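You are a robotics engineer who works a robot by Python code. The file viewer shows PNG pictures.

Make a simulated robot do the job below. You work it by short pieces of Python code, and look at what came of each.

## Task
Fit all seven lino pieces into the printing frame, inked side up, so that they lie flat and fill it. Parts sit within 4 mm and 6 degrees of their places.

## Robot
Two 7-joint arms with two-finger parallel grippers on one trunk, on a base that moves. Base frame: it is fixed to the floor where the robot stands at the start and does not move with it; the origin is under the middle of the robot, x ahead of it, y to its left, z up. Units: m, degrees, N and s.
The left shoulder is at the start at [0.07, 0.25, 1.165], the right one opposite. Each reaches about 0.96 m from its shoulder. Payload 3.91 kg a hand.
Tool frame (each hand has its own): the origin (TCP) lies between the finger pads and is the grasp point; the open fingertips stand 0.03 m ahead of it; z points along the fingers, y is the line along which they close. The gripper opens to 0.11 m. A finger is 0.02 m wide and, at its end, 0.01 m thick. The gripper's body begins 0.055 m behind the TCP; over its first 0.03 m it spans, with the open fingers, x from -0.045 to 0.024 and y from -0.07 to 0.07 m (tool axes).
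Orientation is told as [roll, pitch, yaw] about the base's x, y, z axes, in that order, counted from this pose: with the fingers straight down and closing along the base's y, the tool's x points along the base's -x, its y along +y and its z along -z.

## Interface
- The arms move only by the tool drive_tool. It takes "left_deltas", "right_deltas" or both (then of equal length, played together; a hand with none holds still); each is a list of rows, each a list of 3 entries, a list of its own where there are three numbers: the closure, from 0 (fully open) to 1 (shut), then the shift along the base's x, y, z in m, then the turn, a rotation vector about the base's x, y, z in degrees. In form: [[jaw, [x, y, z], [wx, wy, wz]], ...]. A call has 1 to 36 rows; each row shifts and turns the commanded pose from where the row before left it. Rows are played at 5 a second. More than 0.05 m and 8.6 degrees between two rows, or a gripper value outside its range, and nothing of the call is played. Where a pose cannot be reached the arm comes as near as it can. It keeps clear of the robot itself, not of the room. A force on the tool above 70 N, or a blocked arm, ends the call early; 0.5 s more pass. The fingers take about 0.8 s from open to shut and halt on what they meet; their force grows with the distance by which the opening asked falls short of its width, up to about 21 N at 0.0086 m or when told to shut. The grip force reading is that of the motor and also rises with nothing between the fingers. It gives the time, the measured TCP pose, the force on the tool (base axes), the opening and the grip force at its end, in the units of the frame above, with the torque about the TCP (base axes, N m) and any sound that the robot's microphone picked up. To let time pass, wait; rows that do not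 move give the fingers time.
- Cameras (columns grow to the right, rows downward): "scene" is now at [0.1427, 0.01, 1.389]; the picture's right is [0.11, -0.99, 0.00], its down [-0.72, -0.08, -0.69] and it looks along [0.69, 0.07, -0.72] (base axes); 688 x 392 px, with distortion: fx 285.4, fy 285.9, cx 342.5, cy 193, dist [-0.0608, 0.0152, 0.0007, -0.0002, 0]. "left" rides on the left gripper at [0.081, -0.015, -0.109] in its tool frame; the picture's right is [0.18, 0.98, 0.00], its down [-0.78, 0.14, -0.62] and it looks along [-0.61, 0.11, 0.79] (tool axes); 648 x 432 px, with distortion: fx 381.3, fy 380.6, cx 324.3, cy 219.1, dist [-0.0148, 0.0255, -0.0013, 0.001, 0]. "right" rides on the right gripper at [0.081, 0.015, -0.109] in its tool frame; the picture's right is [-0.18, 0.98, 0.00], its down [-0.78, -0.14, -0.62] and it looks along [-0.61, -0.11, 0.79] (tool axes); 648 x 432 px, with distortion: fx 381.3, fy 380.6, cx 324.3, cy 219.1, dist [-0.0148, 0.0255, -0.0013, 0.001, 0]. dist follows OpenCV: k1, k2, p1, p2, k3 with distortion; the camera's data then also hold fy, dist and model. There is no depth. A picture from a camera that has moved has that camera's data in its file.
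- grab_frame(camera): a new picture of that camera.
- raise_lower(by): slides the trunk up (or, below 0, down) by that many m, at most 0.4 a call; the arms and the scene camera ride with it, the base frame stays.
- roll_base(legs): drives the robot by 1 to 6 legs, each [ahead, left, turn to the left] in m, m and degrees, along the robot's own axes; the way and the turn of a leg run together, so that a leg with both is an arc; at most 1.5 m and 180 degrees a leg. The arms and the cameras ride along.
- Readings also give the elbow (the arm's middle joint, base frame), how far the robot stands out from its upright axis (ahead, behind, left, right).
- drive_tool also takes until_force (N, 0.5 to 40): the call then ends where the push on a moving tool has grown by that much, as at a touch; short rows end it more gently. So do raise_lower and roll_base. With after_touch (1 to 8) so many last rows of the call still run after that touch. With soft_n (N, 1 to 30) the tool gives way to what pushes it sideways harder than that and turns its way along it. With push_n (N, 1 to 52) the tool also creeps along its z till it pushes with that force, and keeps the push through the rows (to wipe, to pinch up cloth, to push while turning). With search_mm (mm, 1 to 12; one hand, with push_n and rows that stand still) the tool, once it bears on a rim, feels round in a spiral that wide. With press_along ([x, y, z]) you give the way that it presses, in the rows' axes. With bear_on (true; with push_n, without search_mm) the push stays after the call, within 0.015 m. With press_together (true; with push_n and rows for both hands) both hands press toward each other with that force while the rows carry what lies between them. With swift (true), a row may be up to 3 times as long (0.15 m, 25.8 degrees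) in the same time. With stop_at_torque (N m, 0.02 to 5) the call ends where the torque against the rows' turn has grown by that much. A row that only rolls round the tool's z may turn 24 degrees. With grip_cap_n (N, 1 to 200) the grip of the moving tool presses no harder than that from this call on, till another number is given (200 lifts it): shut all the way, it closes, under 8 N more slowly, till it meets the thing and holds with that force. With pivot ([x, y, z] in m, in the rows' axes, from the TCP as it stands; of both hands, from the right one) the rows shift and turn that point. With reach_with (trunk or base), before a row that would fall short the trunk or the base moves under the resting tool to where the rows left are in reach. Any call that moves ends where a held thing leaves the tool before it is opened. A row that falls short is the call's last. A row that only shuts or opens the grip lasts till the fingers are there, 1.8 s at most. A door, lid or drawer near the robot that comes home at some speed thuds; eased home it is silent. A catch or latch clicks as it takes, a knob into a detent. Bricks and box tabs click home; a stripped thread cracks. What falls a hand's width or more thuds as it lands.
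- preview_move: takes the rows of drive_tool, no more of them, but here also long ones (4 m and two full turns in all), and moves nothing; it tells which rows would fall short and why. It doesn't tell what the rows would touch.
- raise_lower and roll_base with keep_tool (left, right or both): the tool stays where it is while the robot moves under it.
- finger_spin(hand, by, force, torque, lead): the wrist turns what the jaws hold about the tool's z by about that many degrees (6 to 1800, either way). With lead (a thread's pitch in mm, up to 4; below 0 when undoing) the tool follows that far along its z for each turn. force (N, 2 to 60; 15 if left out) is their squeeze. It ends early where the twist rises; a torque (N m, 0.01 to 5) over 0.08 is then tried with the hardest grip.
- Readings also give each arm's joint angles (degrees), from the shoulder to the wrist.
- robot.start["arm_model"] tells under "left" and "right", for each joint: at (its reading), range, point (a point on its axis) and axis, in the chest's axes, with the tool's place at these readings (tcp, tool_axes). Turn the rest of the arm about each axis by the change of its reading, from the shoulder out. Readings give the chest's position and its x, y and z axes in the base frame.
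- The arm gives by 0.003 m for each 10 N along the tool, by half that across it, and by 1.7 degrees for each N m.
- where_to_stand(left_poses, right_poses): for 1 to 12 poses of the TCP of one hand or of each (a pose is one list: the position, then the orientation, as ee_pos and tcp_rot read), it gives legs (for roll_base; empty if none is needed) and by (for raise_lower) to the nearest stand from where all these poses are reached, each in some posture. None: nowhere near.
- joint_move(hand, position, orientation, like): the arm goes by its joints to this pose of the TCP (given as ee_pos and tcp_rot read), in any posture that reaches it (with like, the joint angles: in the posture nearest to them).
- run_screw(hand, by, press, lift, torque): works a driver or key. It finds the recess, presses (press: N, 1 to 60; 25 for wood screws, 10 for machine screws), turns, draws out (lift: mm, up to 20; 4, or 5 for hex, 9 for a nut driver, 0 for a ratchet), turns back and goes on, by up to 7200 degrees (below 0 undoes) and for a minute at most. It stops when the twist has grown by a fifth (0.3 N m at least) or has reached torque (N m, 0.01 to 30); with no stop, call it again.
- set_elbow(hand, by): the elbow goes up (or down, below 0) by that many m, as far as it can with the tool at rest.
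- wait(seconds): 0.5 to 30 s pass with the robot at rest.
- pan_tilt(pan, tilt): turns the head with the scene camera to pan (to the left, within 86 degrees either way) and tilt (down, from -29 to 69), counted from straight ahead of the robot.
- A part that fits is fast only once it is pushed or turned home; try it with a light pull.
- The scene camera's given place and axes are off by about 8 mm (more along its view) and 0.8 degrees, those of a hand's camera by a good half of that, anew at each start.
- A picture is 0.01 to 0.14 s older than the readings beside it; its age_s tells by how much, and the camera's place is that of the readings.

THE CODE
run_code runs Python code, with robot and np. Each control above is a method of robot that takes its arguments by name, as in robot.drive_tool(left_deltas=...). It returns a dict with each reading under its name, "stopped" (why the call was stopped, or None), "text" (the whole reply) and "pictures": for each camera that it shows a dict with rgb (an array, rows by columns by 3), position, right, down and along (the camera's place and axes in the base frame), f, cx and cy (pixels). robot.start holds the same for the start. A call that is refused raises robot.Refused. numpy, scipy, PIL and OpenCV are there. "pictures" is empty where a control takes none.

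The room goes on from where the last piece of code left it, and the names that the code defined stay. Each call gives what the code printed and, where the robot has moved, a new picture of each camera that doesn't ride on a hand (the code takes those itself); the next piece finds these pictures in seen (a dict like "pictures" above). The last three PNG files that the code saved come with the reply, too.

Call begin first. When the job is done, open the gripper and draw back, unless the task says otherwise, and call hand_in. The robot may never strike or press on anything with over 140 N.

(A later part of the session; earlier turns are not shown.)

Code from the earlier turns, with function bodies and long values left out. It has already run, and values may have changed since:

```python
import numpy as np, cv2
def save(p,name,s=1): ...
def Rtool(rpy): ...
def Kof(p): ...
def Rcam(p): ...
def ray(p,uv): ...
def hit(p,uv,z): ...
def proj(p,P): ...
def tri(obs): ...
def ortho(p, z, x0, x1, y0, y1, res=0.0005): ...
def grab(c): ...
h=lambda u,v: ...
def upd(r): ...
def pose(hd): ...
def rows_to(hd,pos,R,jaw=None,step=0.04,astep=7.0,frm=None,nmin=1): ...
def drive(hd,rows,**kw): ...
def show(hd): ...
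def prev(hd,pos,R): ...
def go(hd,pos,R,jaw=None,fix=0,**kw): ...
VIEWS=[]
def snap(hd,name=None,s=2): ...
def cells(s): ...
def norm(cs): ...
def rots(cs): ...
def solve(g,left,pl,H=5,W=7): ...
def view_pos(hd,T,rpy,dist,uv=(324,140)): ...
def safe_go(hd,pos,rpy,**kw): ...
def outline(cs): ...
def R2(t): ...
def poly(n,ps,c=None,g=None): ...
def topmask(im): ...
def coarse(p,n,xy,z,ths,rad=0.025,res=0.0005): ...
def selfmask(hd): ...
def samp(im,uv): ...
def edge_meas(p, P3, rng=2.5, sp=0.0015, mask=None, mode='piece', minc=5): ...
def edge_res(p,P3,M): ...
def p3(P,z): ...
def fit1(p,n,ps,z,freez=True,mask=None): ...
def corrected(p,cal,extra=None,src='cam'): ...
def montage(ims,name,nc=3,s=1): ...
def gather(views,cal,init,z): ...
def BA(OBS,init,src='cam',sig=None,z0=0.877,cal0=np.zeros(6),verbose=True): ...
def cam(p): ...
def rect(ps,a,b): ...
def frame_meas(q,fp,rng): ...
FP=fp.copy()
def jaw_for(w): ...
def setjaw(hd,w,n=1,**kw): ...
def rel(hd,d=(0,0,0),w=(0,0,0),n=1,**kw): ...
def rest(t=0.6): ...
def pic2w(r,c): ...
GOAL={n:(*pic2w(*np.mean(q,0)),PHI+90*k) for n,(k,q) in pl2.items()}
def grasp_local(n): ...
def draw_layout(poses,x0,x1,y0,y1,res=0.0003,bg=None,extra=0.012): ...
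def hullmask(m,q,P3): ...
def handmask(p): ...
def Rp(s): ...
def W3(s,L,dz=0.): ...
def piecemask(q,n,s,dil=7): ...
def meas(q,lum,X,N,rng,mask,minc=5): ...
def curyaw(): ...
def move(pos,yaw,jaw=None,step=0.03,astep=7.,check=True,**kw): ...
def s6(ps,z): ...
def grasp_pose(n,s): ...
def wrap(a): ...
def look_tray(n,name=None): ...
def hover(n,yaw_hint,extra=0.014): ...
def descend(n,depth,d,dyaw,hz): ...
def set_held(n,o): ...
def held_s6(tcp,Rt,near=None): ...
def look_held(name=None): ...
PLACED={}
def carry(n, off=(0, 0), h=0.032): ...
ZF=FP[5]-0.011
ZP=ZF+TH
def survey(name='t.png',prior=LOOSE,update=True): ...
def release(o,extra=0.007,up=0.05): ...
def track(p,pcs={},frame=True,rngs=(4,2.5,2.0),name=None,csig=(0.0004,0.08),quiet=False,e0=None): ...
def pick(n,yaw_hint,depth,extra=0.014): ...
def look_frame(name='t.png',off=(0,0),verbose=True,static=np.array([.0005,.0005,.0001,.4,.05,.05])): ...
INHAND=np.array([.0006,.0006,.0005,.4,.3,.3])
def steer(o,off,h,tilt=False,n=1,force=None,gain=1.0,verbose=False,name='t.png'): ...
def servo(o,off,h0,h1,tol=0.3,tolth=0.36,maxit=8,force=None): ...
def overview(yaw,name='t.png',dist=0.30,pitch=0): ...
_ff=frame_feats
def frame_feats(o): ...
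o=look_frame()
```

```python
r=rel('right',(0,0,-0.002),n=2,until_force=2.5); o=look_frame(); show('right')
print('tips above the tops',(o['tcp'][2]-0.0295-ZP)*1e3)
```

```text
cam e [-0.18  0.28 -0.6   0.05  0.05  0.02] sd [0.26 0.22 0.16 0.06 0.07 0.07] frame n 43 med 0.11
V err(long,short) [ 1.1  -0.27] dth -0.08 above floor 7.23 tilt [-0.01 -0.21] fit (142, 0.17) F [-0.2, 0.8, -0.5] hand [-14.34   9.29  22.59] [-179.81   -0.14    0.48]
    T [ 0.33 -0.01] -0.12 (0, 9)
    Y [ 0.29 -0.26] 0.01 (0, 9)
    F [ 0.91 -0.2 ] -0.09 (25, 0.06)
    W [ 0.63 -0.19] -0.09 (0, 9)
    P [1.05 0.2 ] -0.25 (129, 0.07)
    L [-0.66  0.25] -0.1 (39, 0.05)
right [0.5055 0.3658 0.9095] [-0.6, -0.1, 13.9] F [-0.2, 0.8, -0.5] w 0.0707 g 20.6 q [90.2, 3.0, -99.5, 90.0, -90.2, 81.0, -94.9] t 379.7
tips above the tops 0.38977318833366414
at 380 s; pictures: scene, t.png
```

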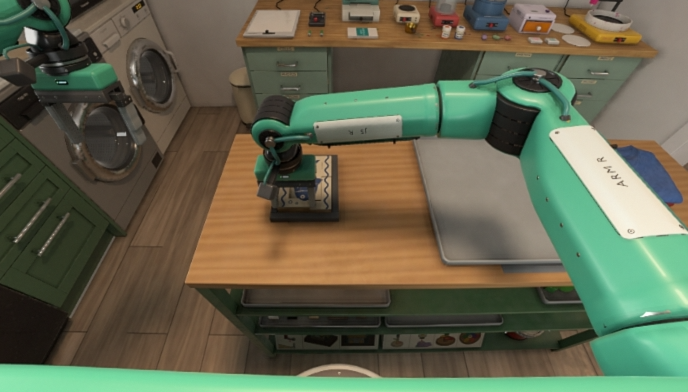

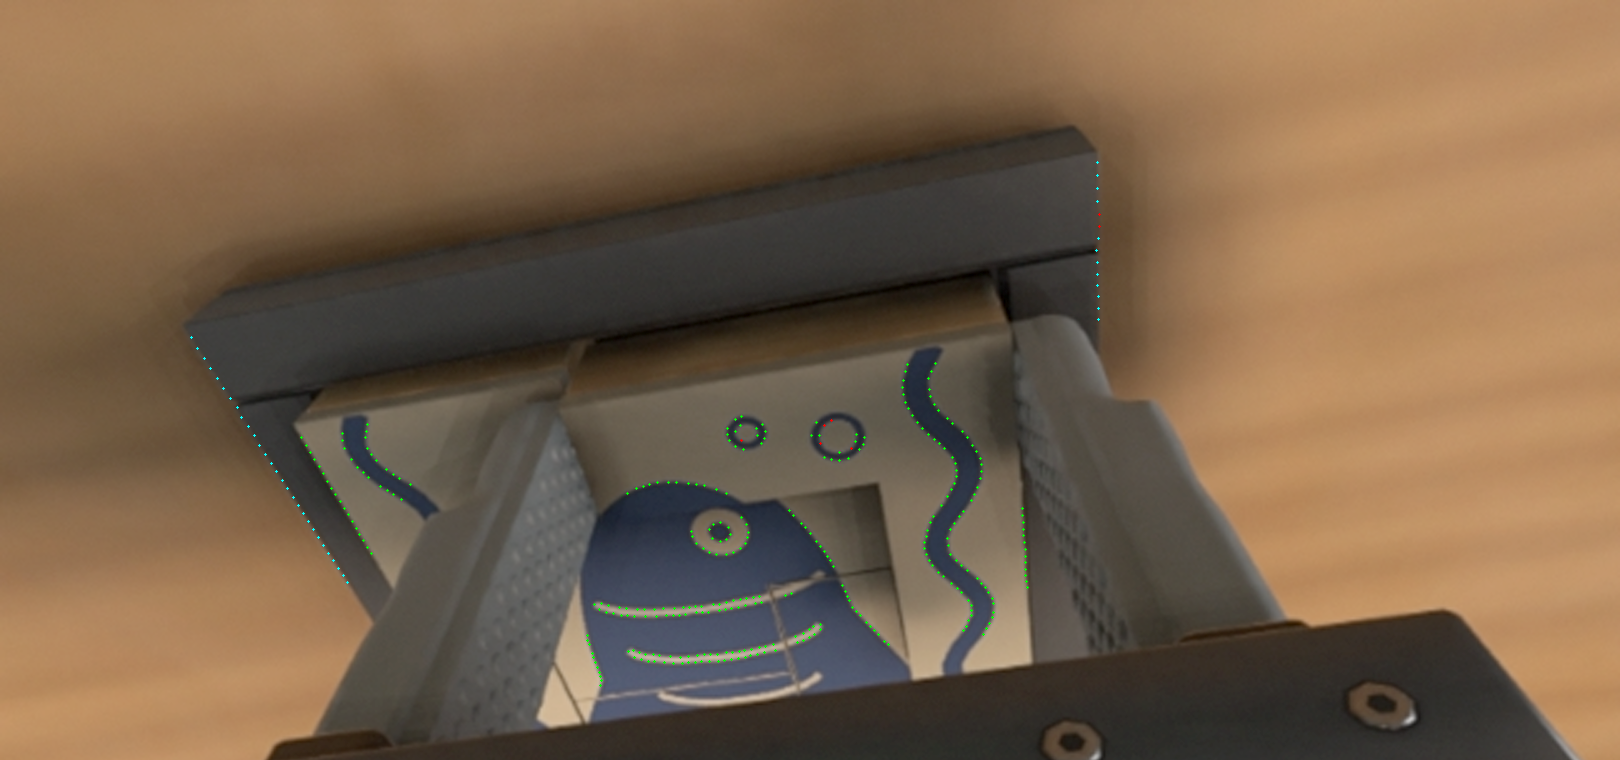

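```python
o=release(o,extra=0.006)
FREE=np.array([.001,.001,.002,1,1.5,1.5])
pos=view_pos('right',[*FP[:2],ZP],[0,0,-76],0.29,(324,135)); move(pos,-76,jaw=0.0)
o=survey('t1.png',prior=FREE,update=False)
```

```text
right [0.5054 0.3663 0.9096] [-0.7, -0.1, 13.9] F [-0.2, -0.3, -0.4] w 0.0767 g 0.1 q [90.2, 2.9, -99.5, 89.8, -90.2, 81.0, -94.9] t 380.9
 cam e [-0.12  0.32 -0.69  0.06  0.06  0.03] sd [0.33 0.23 0.17 0.07 0.07 0.07] frame n 38 med 0.12
    T [ 0.33 -0.01] -0.12 z 23.3 tilt [0. 0.] (0, 9) sd [1. 1. 2. 1. 1. 1.]
    Y [ 0.29 -0.26] 0.01 z 23.3 tilt [0. 0.] (0, 9) sd [1. 1. 2. 1. 1. 1.]
    F [ 0.7  -0.12] -0.1 z 23.62 tilt [-0.02  0.09] (25, 0.05) sd [0.86 0.37 1.06 0.67 0.93 0.92]
    W [ 0.63 -0.19] -0.09 z 23.3 tilt [0. 0.] (0, 9) sd [1. 1. 2. 1. 1. 1.]
    P [1.11 0.24] -0.21 z 23.33 tilt [-0.02  0.1 ] (144, 0.06) sd [0.57 0.17 0.62 0.26 0.38 0.42]
    L [-0.59  0.31] -0.06 z 23.31 tilt [0.05 0.13] (35, 0.05) sd [0.7  0.61 1.02 0.68 0.8  0.86]
    V [ 0.99 -0.15] -0.2 z 24.08 tilt [0.36 0.6 ] (175, 0.18) sd [0.39 0.14 0.35 0.14 0.33 0.39]
 cam e [-0.03  0.74 -0.98  0.1   0.09 -0.  ] sd [0.31 0.25 0.2  0.06 0.06 0.06] frame n 59 med 0.11
    T [ 0.32 -0.18] -0.06 z 23.3 tilt [0. 0.] (39, 0.07) sd [0.49 0.37 0.29 0.66 0.2  0.2 ]
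    Y [ 0.29 -0.26] 0.01 z 23.3 tilt [0. 0.] (0, 9) sd [1.  1.  0.3 1.  0.2 0.2]
    F [ 0.65 -0.18] 0.01 z 23.35 tilt [ 0.01 -0.01] (130, 0.06) sd [0.37 0.14 0.27 0.23 0.18 0.17]
    W [0.36 0.03] -0.07 z 23.28 tilt [-0.  0.] (132, 0.08) sd [0.4  0.19 0.28 0.29 0.18 0.18]
    P [0.73 0.13] -0.22 z 23.32 tilt [-0.01 -0.01] (158, 0.07) sd [0.34 0.13 0.26 0.25 0.19 0.18]
    L [-1.    0.12] -0.07 z 23.32 tilt [-0.01  0.01] (84, 0.07) sd [0.36 0.15 0.27 0.14 0.19 0.18]
    V [ 0.9  -0.15] -0.28 z 23.69 tilt [0.08 0.04] (179, 0.17) sd [0.32 0.11 0.26 0.13 0.18 0.19]
 cam e [-0.11 -0.2  -0.04 -0.06  0.04  0.01] sd [0.29 0.29 0.18 0.05 0.05 0.05] frame n 218 med 0.07
    T [ 0.64 -0.04] 0.05 z 23.76 tilt [ 0.29 -0.  ] (203, 0.06) sd [0.19 0.26 0.85 0.23 0.52 0.82]
    Y [0.32 0.18] 0.06 z 24.0 tilt [ 0.31 -0.24] (164, 0.05) sd [0.29 0.44 0.89 0.18 0.6  0.93]
    F [ 1.1 -0. ] 0.11 z 23.71 tilt [ 0.12 -0.08] (132, 0.05) sd [0.12 0.36 0.97 0.27 0.91 0.68]
    W [0.77 0.1 ] -0.08 z 23.43 tilt [ 0.05 -0.1 ] (185, 0.07) sd [0.14 0.56 0.97 0.26 0.6  0.59]
    P [1.12 0.23] -0.21 z 23.28 tilt [0.11 0.03] (158, 0.07) sd [0.13 0.46 0.91 0.4  0.82 0.74]
    L [-0.57  0.35] -0.23 z 23.51 tilt [0.13 0.23] (223, 0.06) sd [0.17 0.49 0.69 0.42 0.53 0.64]
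    V [ 1.47 -0.16] -0.36 z 23.37 tilt [-0.05  0.43] (182, 0.08) sd [0.26 0.39 1.   0.19 0.52 0.69]
at 388 s; pictures: scene, t0.png, t.png, t1.png
```

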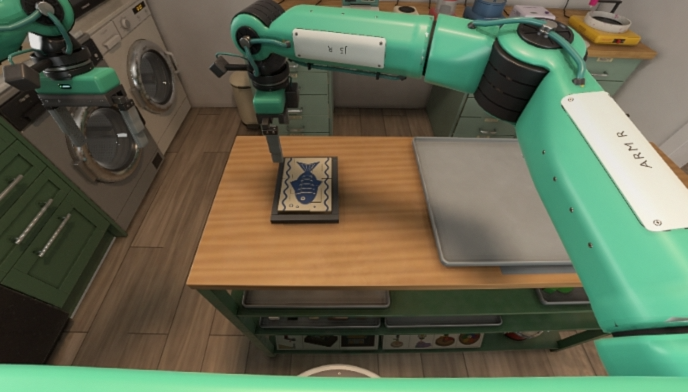

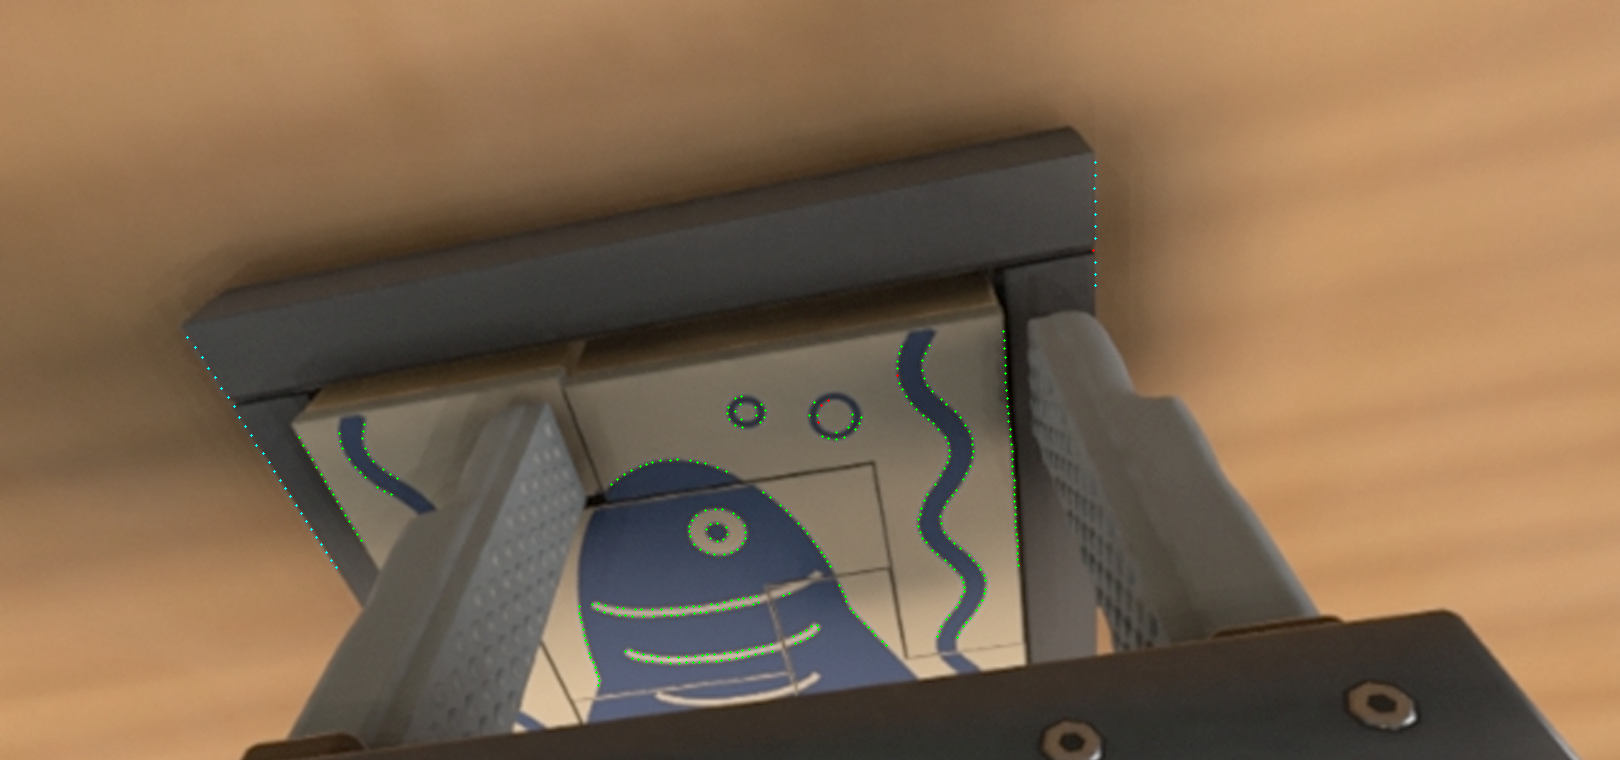

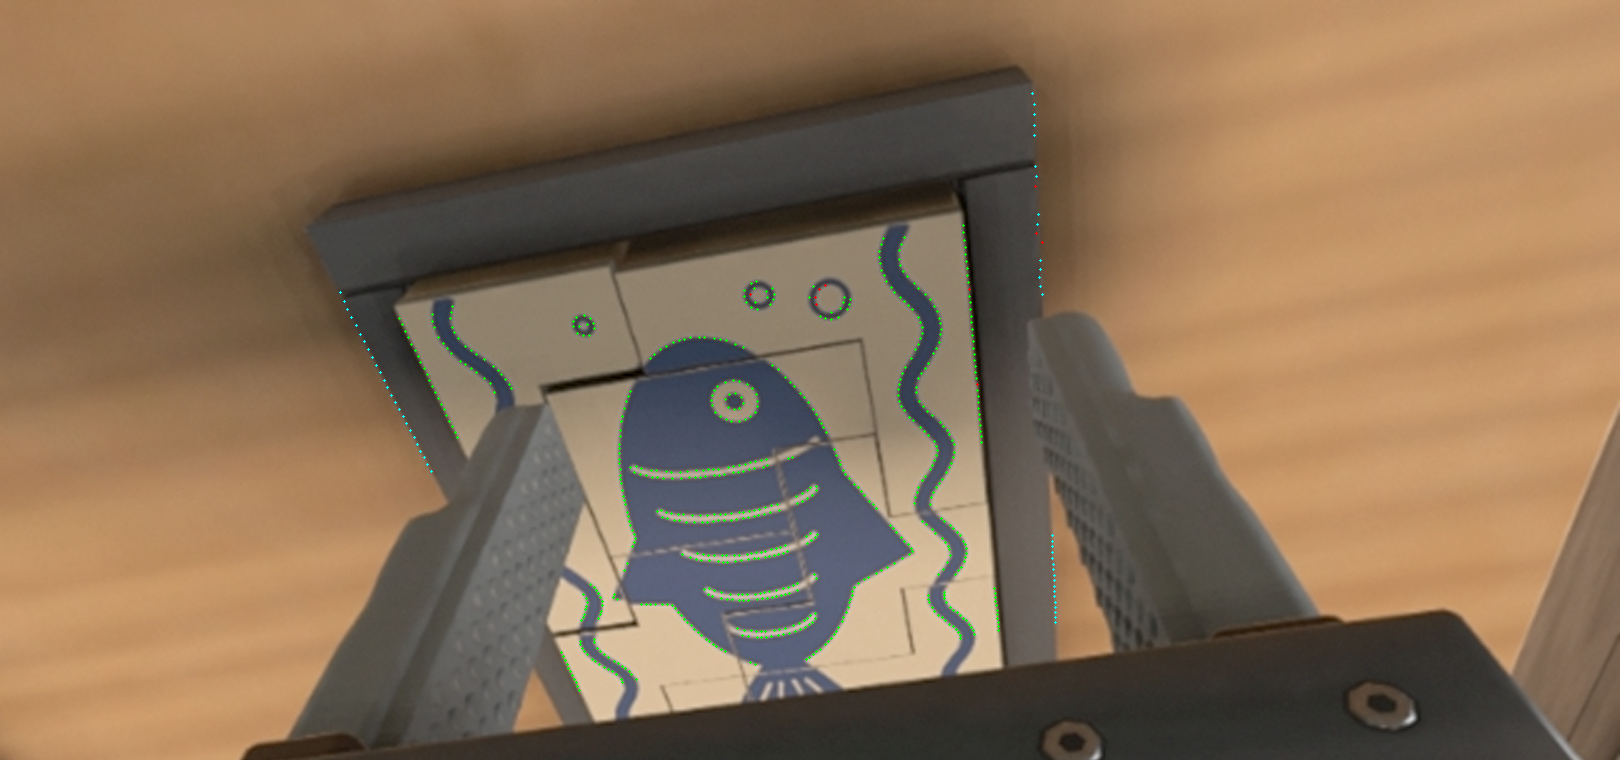

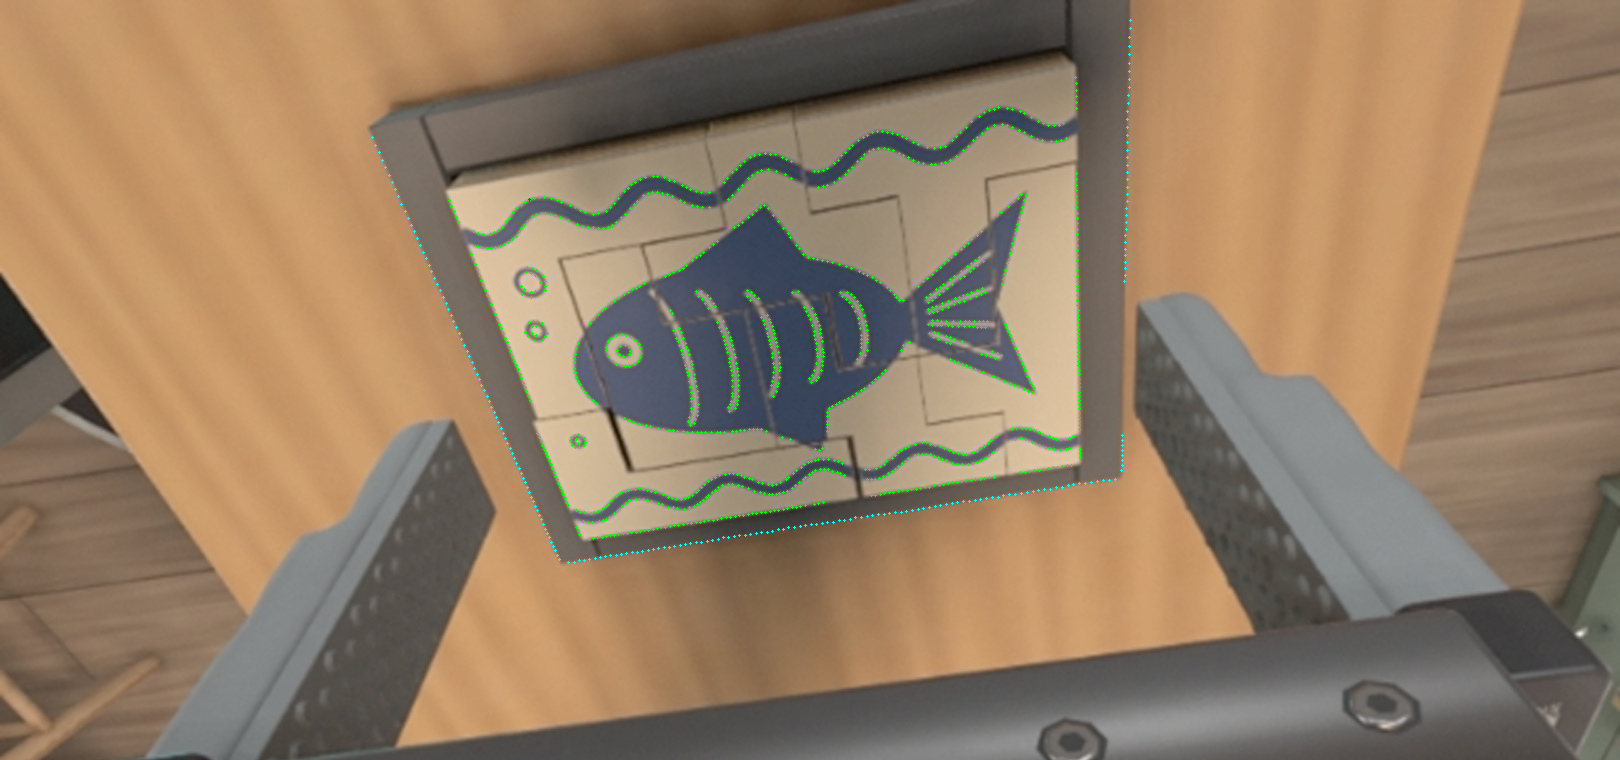

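```python
FLAT=np.array([.002,.002,.00002,2,.01,.01]); res={}
for yaw in (-166,14):
    pos=view_pos('right',[*FP[:2],ZP],[0,0,yaw],0.31,(324,135)); move(pos,yaw,jaw=0.0); rest(0.5); p=snap('right')
    res[yaw]=track(p,{m:(PLACED[m],FLAT) for m in PLACED},quiet=True)
for m in PLACED:
    X,_=tri([(res[y]['q'],proj(res[y]['q'],res[y][m][:3])[0]) for y in res])
    print(m,'offset mm',(R2(-FP[2])@(X[:2]-GOAL[m][:2])*1e3).round(2),'turn',[round(res[y][m][3]-GOAL[m][2],2) for y in res],'top above floor',round((X[2]-ZF)*1e3,2))
save(ortho(res[14]['q'],ZP,0.46,0.70,0.25,0.47,0.0003),'o.png')
# draw the right hand back, then a low view with the left camera
move([0.52,-0.10,1.10],12)
rpy=[0,-25,-76]; pos=view_pos('left',[*FP[:2],ZP],rpy,0.30,(324,130)); print(pos)
if pos[2]>0.97 and safe_go('left',pos,rpy):
    rest(); p=snap('left'); save(p['rgb'][20:250,130:520],'l.png',4)
```

```text
T offset mm [ 0.48 -0.2 ] turn [np.float64(0.13), np.float64(-0.0)] top above floor 23.32
Y offset mm [ 0.2  -0.17] turn [np.float64(0.11), np.float64(0.04)] top above floor 23.33
F offset mm [ 0.99 -0.19] turn [np.float64(0.12), np.float64(0.12)] top above floor 23.15
W offset mm [ 0.65 -0.03] turn [np.float64(-0.11), np.float64(-0.11)] top above floor 23.16
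P offset mm [1.05 0.11] turn [np.float64(-0.17), np.float64(-0.23)] top above floor 23.1
L offset mm [-0.69  0.06] turn [np.float64(-0.01), np.float64(-0.06)] top above floor 23.11
V offset mm [ 1.37 -0.22] turn [np.float64(-0.29), np.float64(-0.25)] top above floor 22.98
[0.5456981  0.46321143 1.00952976]
NOT OK [0.546 0.463 1.01 ] [0, -25, -76] left hand would fall short: row 5, 6, 7, 8, 9, 10, 11 (row 5: joint 7 at its end (1 is at the shoulder); short by 0.005 m and 2.0 degrees; another posture of the arm reaches the last pose; with reach_with the robot looks for a place from which the rows are in reach)
at 401 s; pictures: scene, o.png
```

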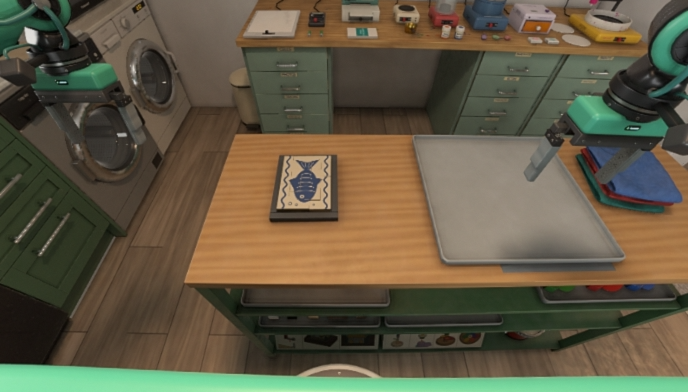

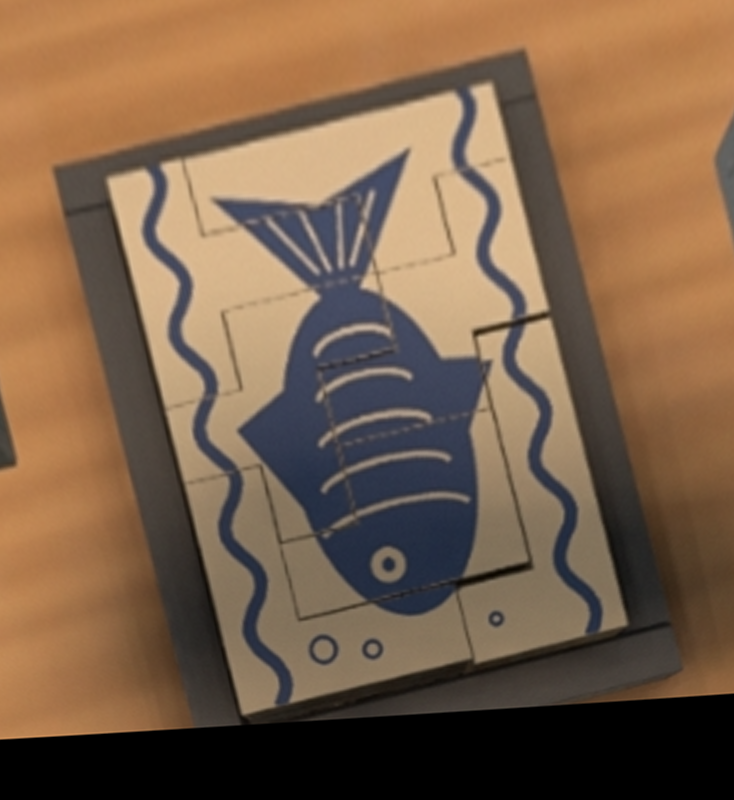

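Request:
hand_in()

```text
Handed in.
```

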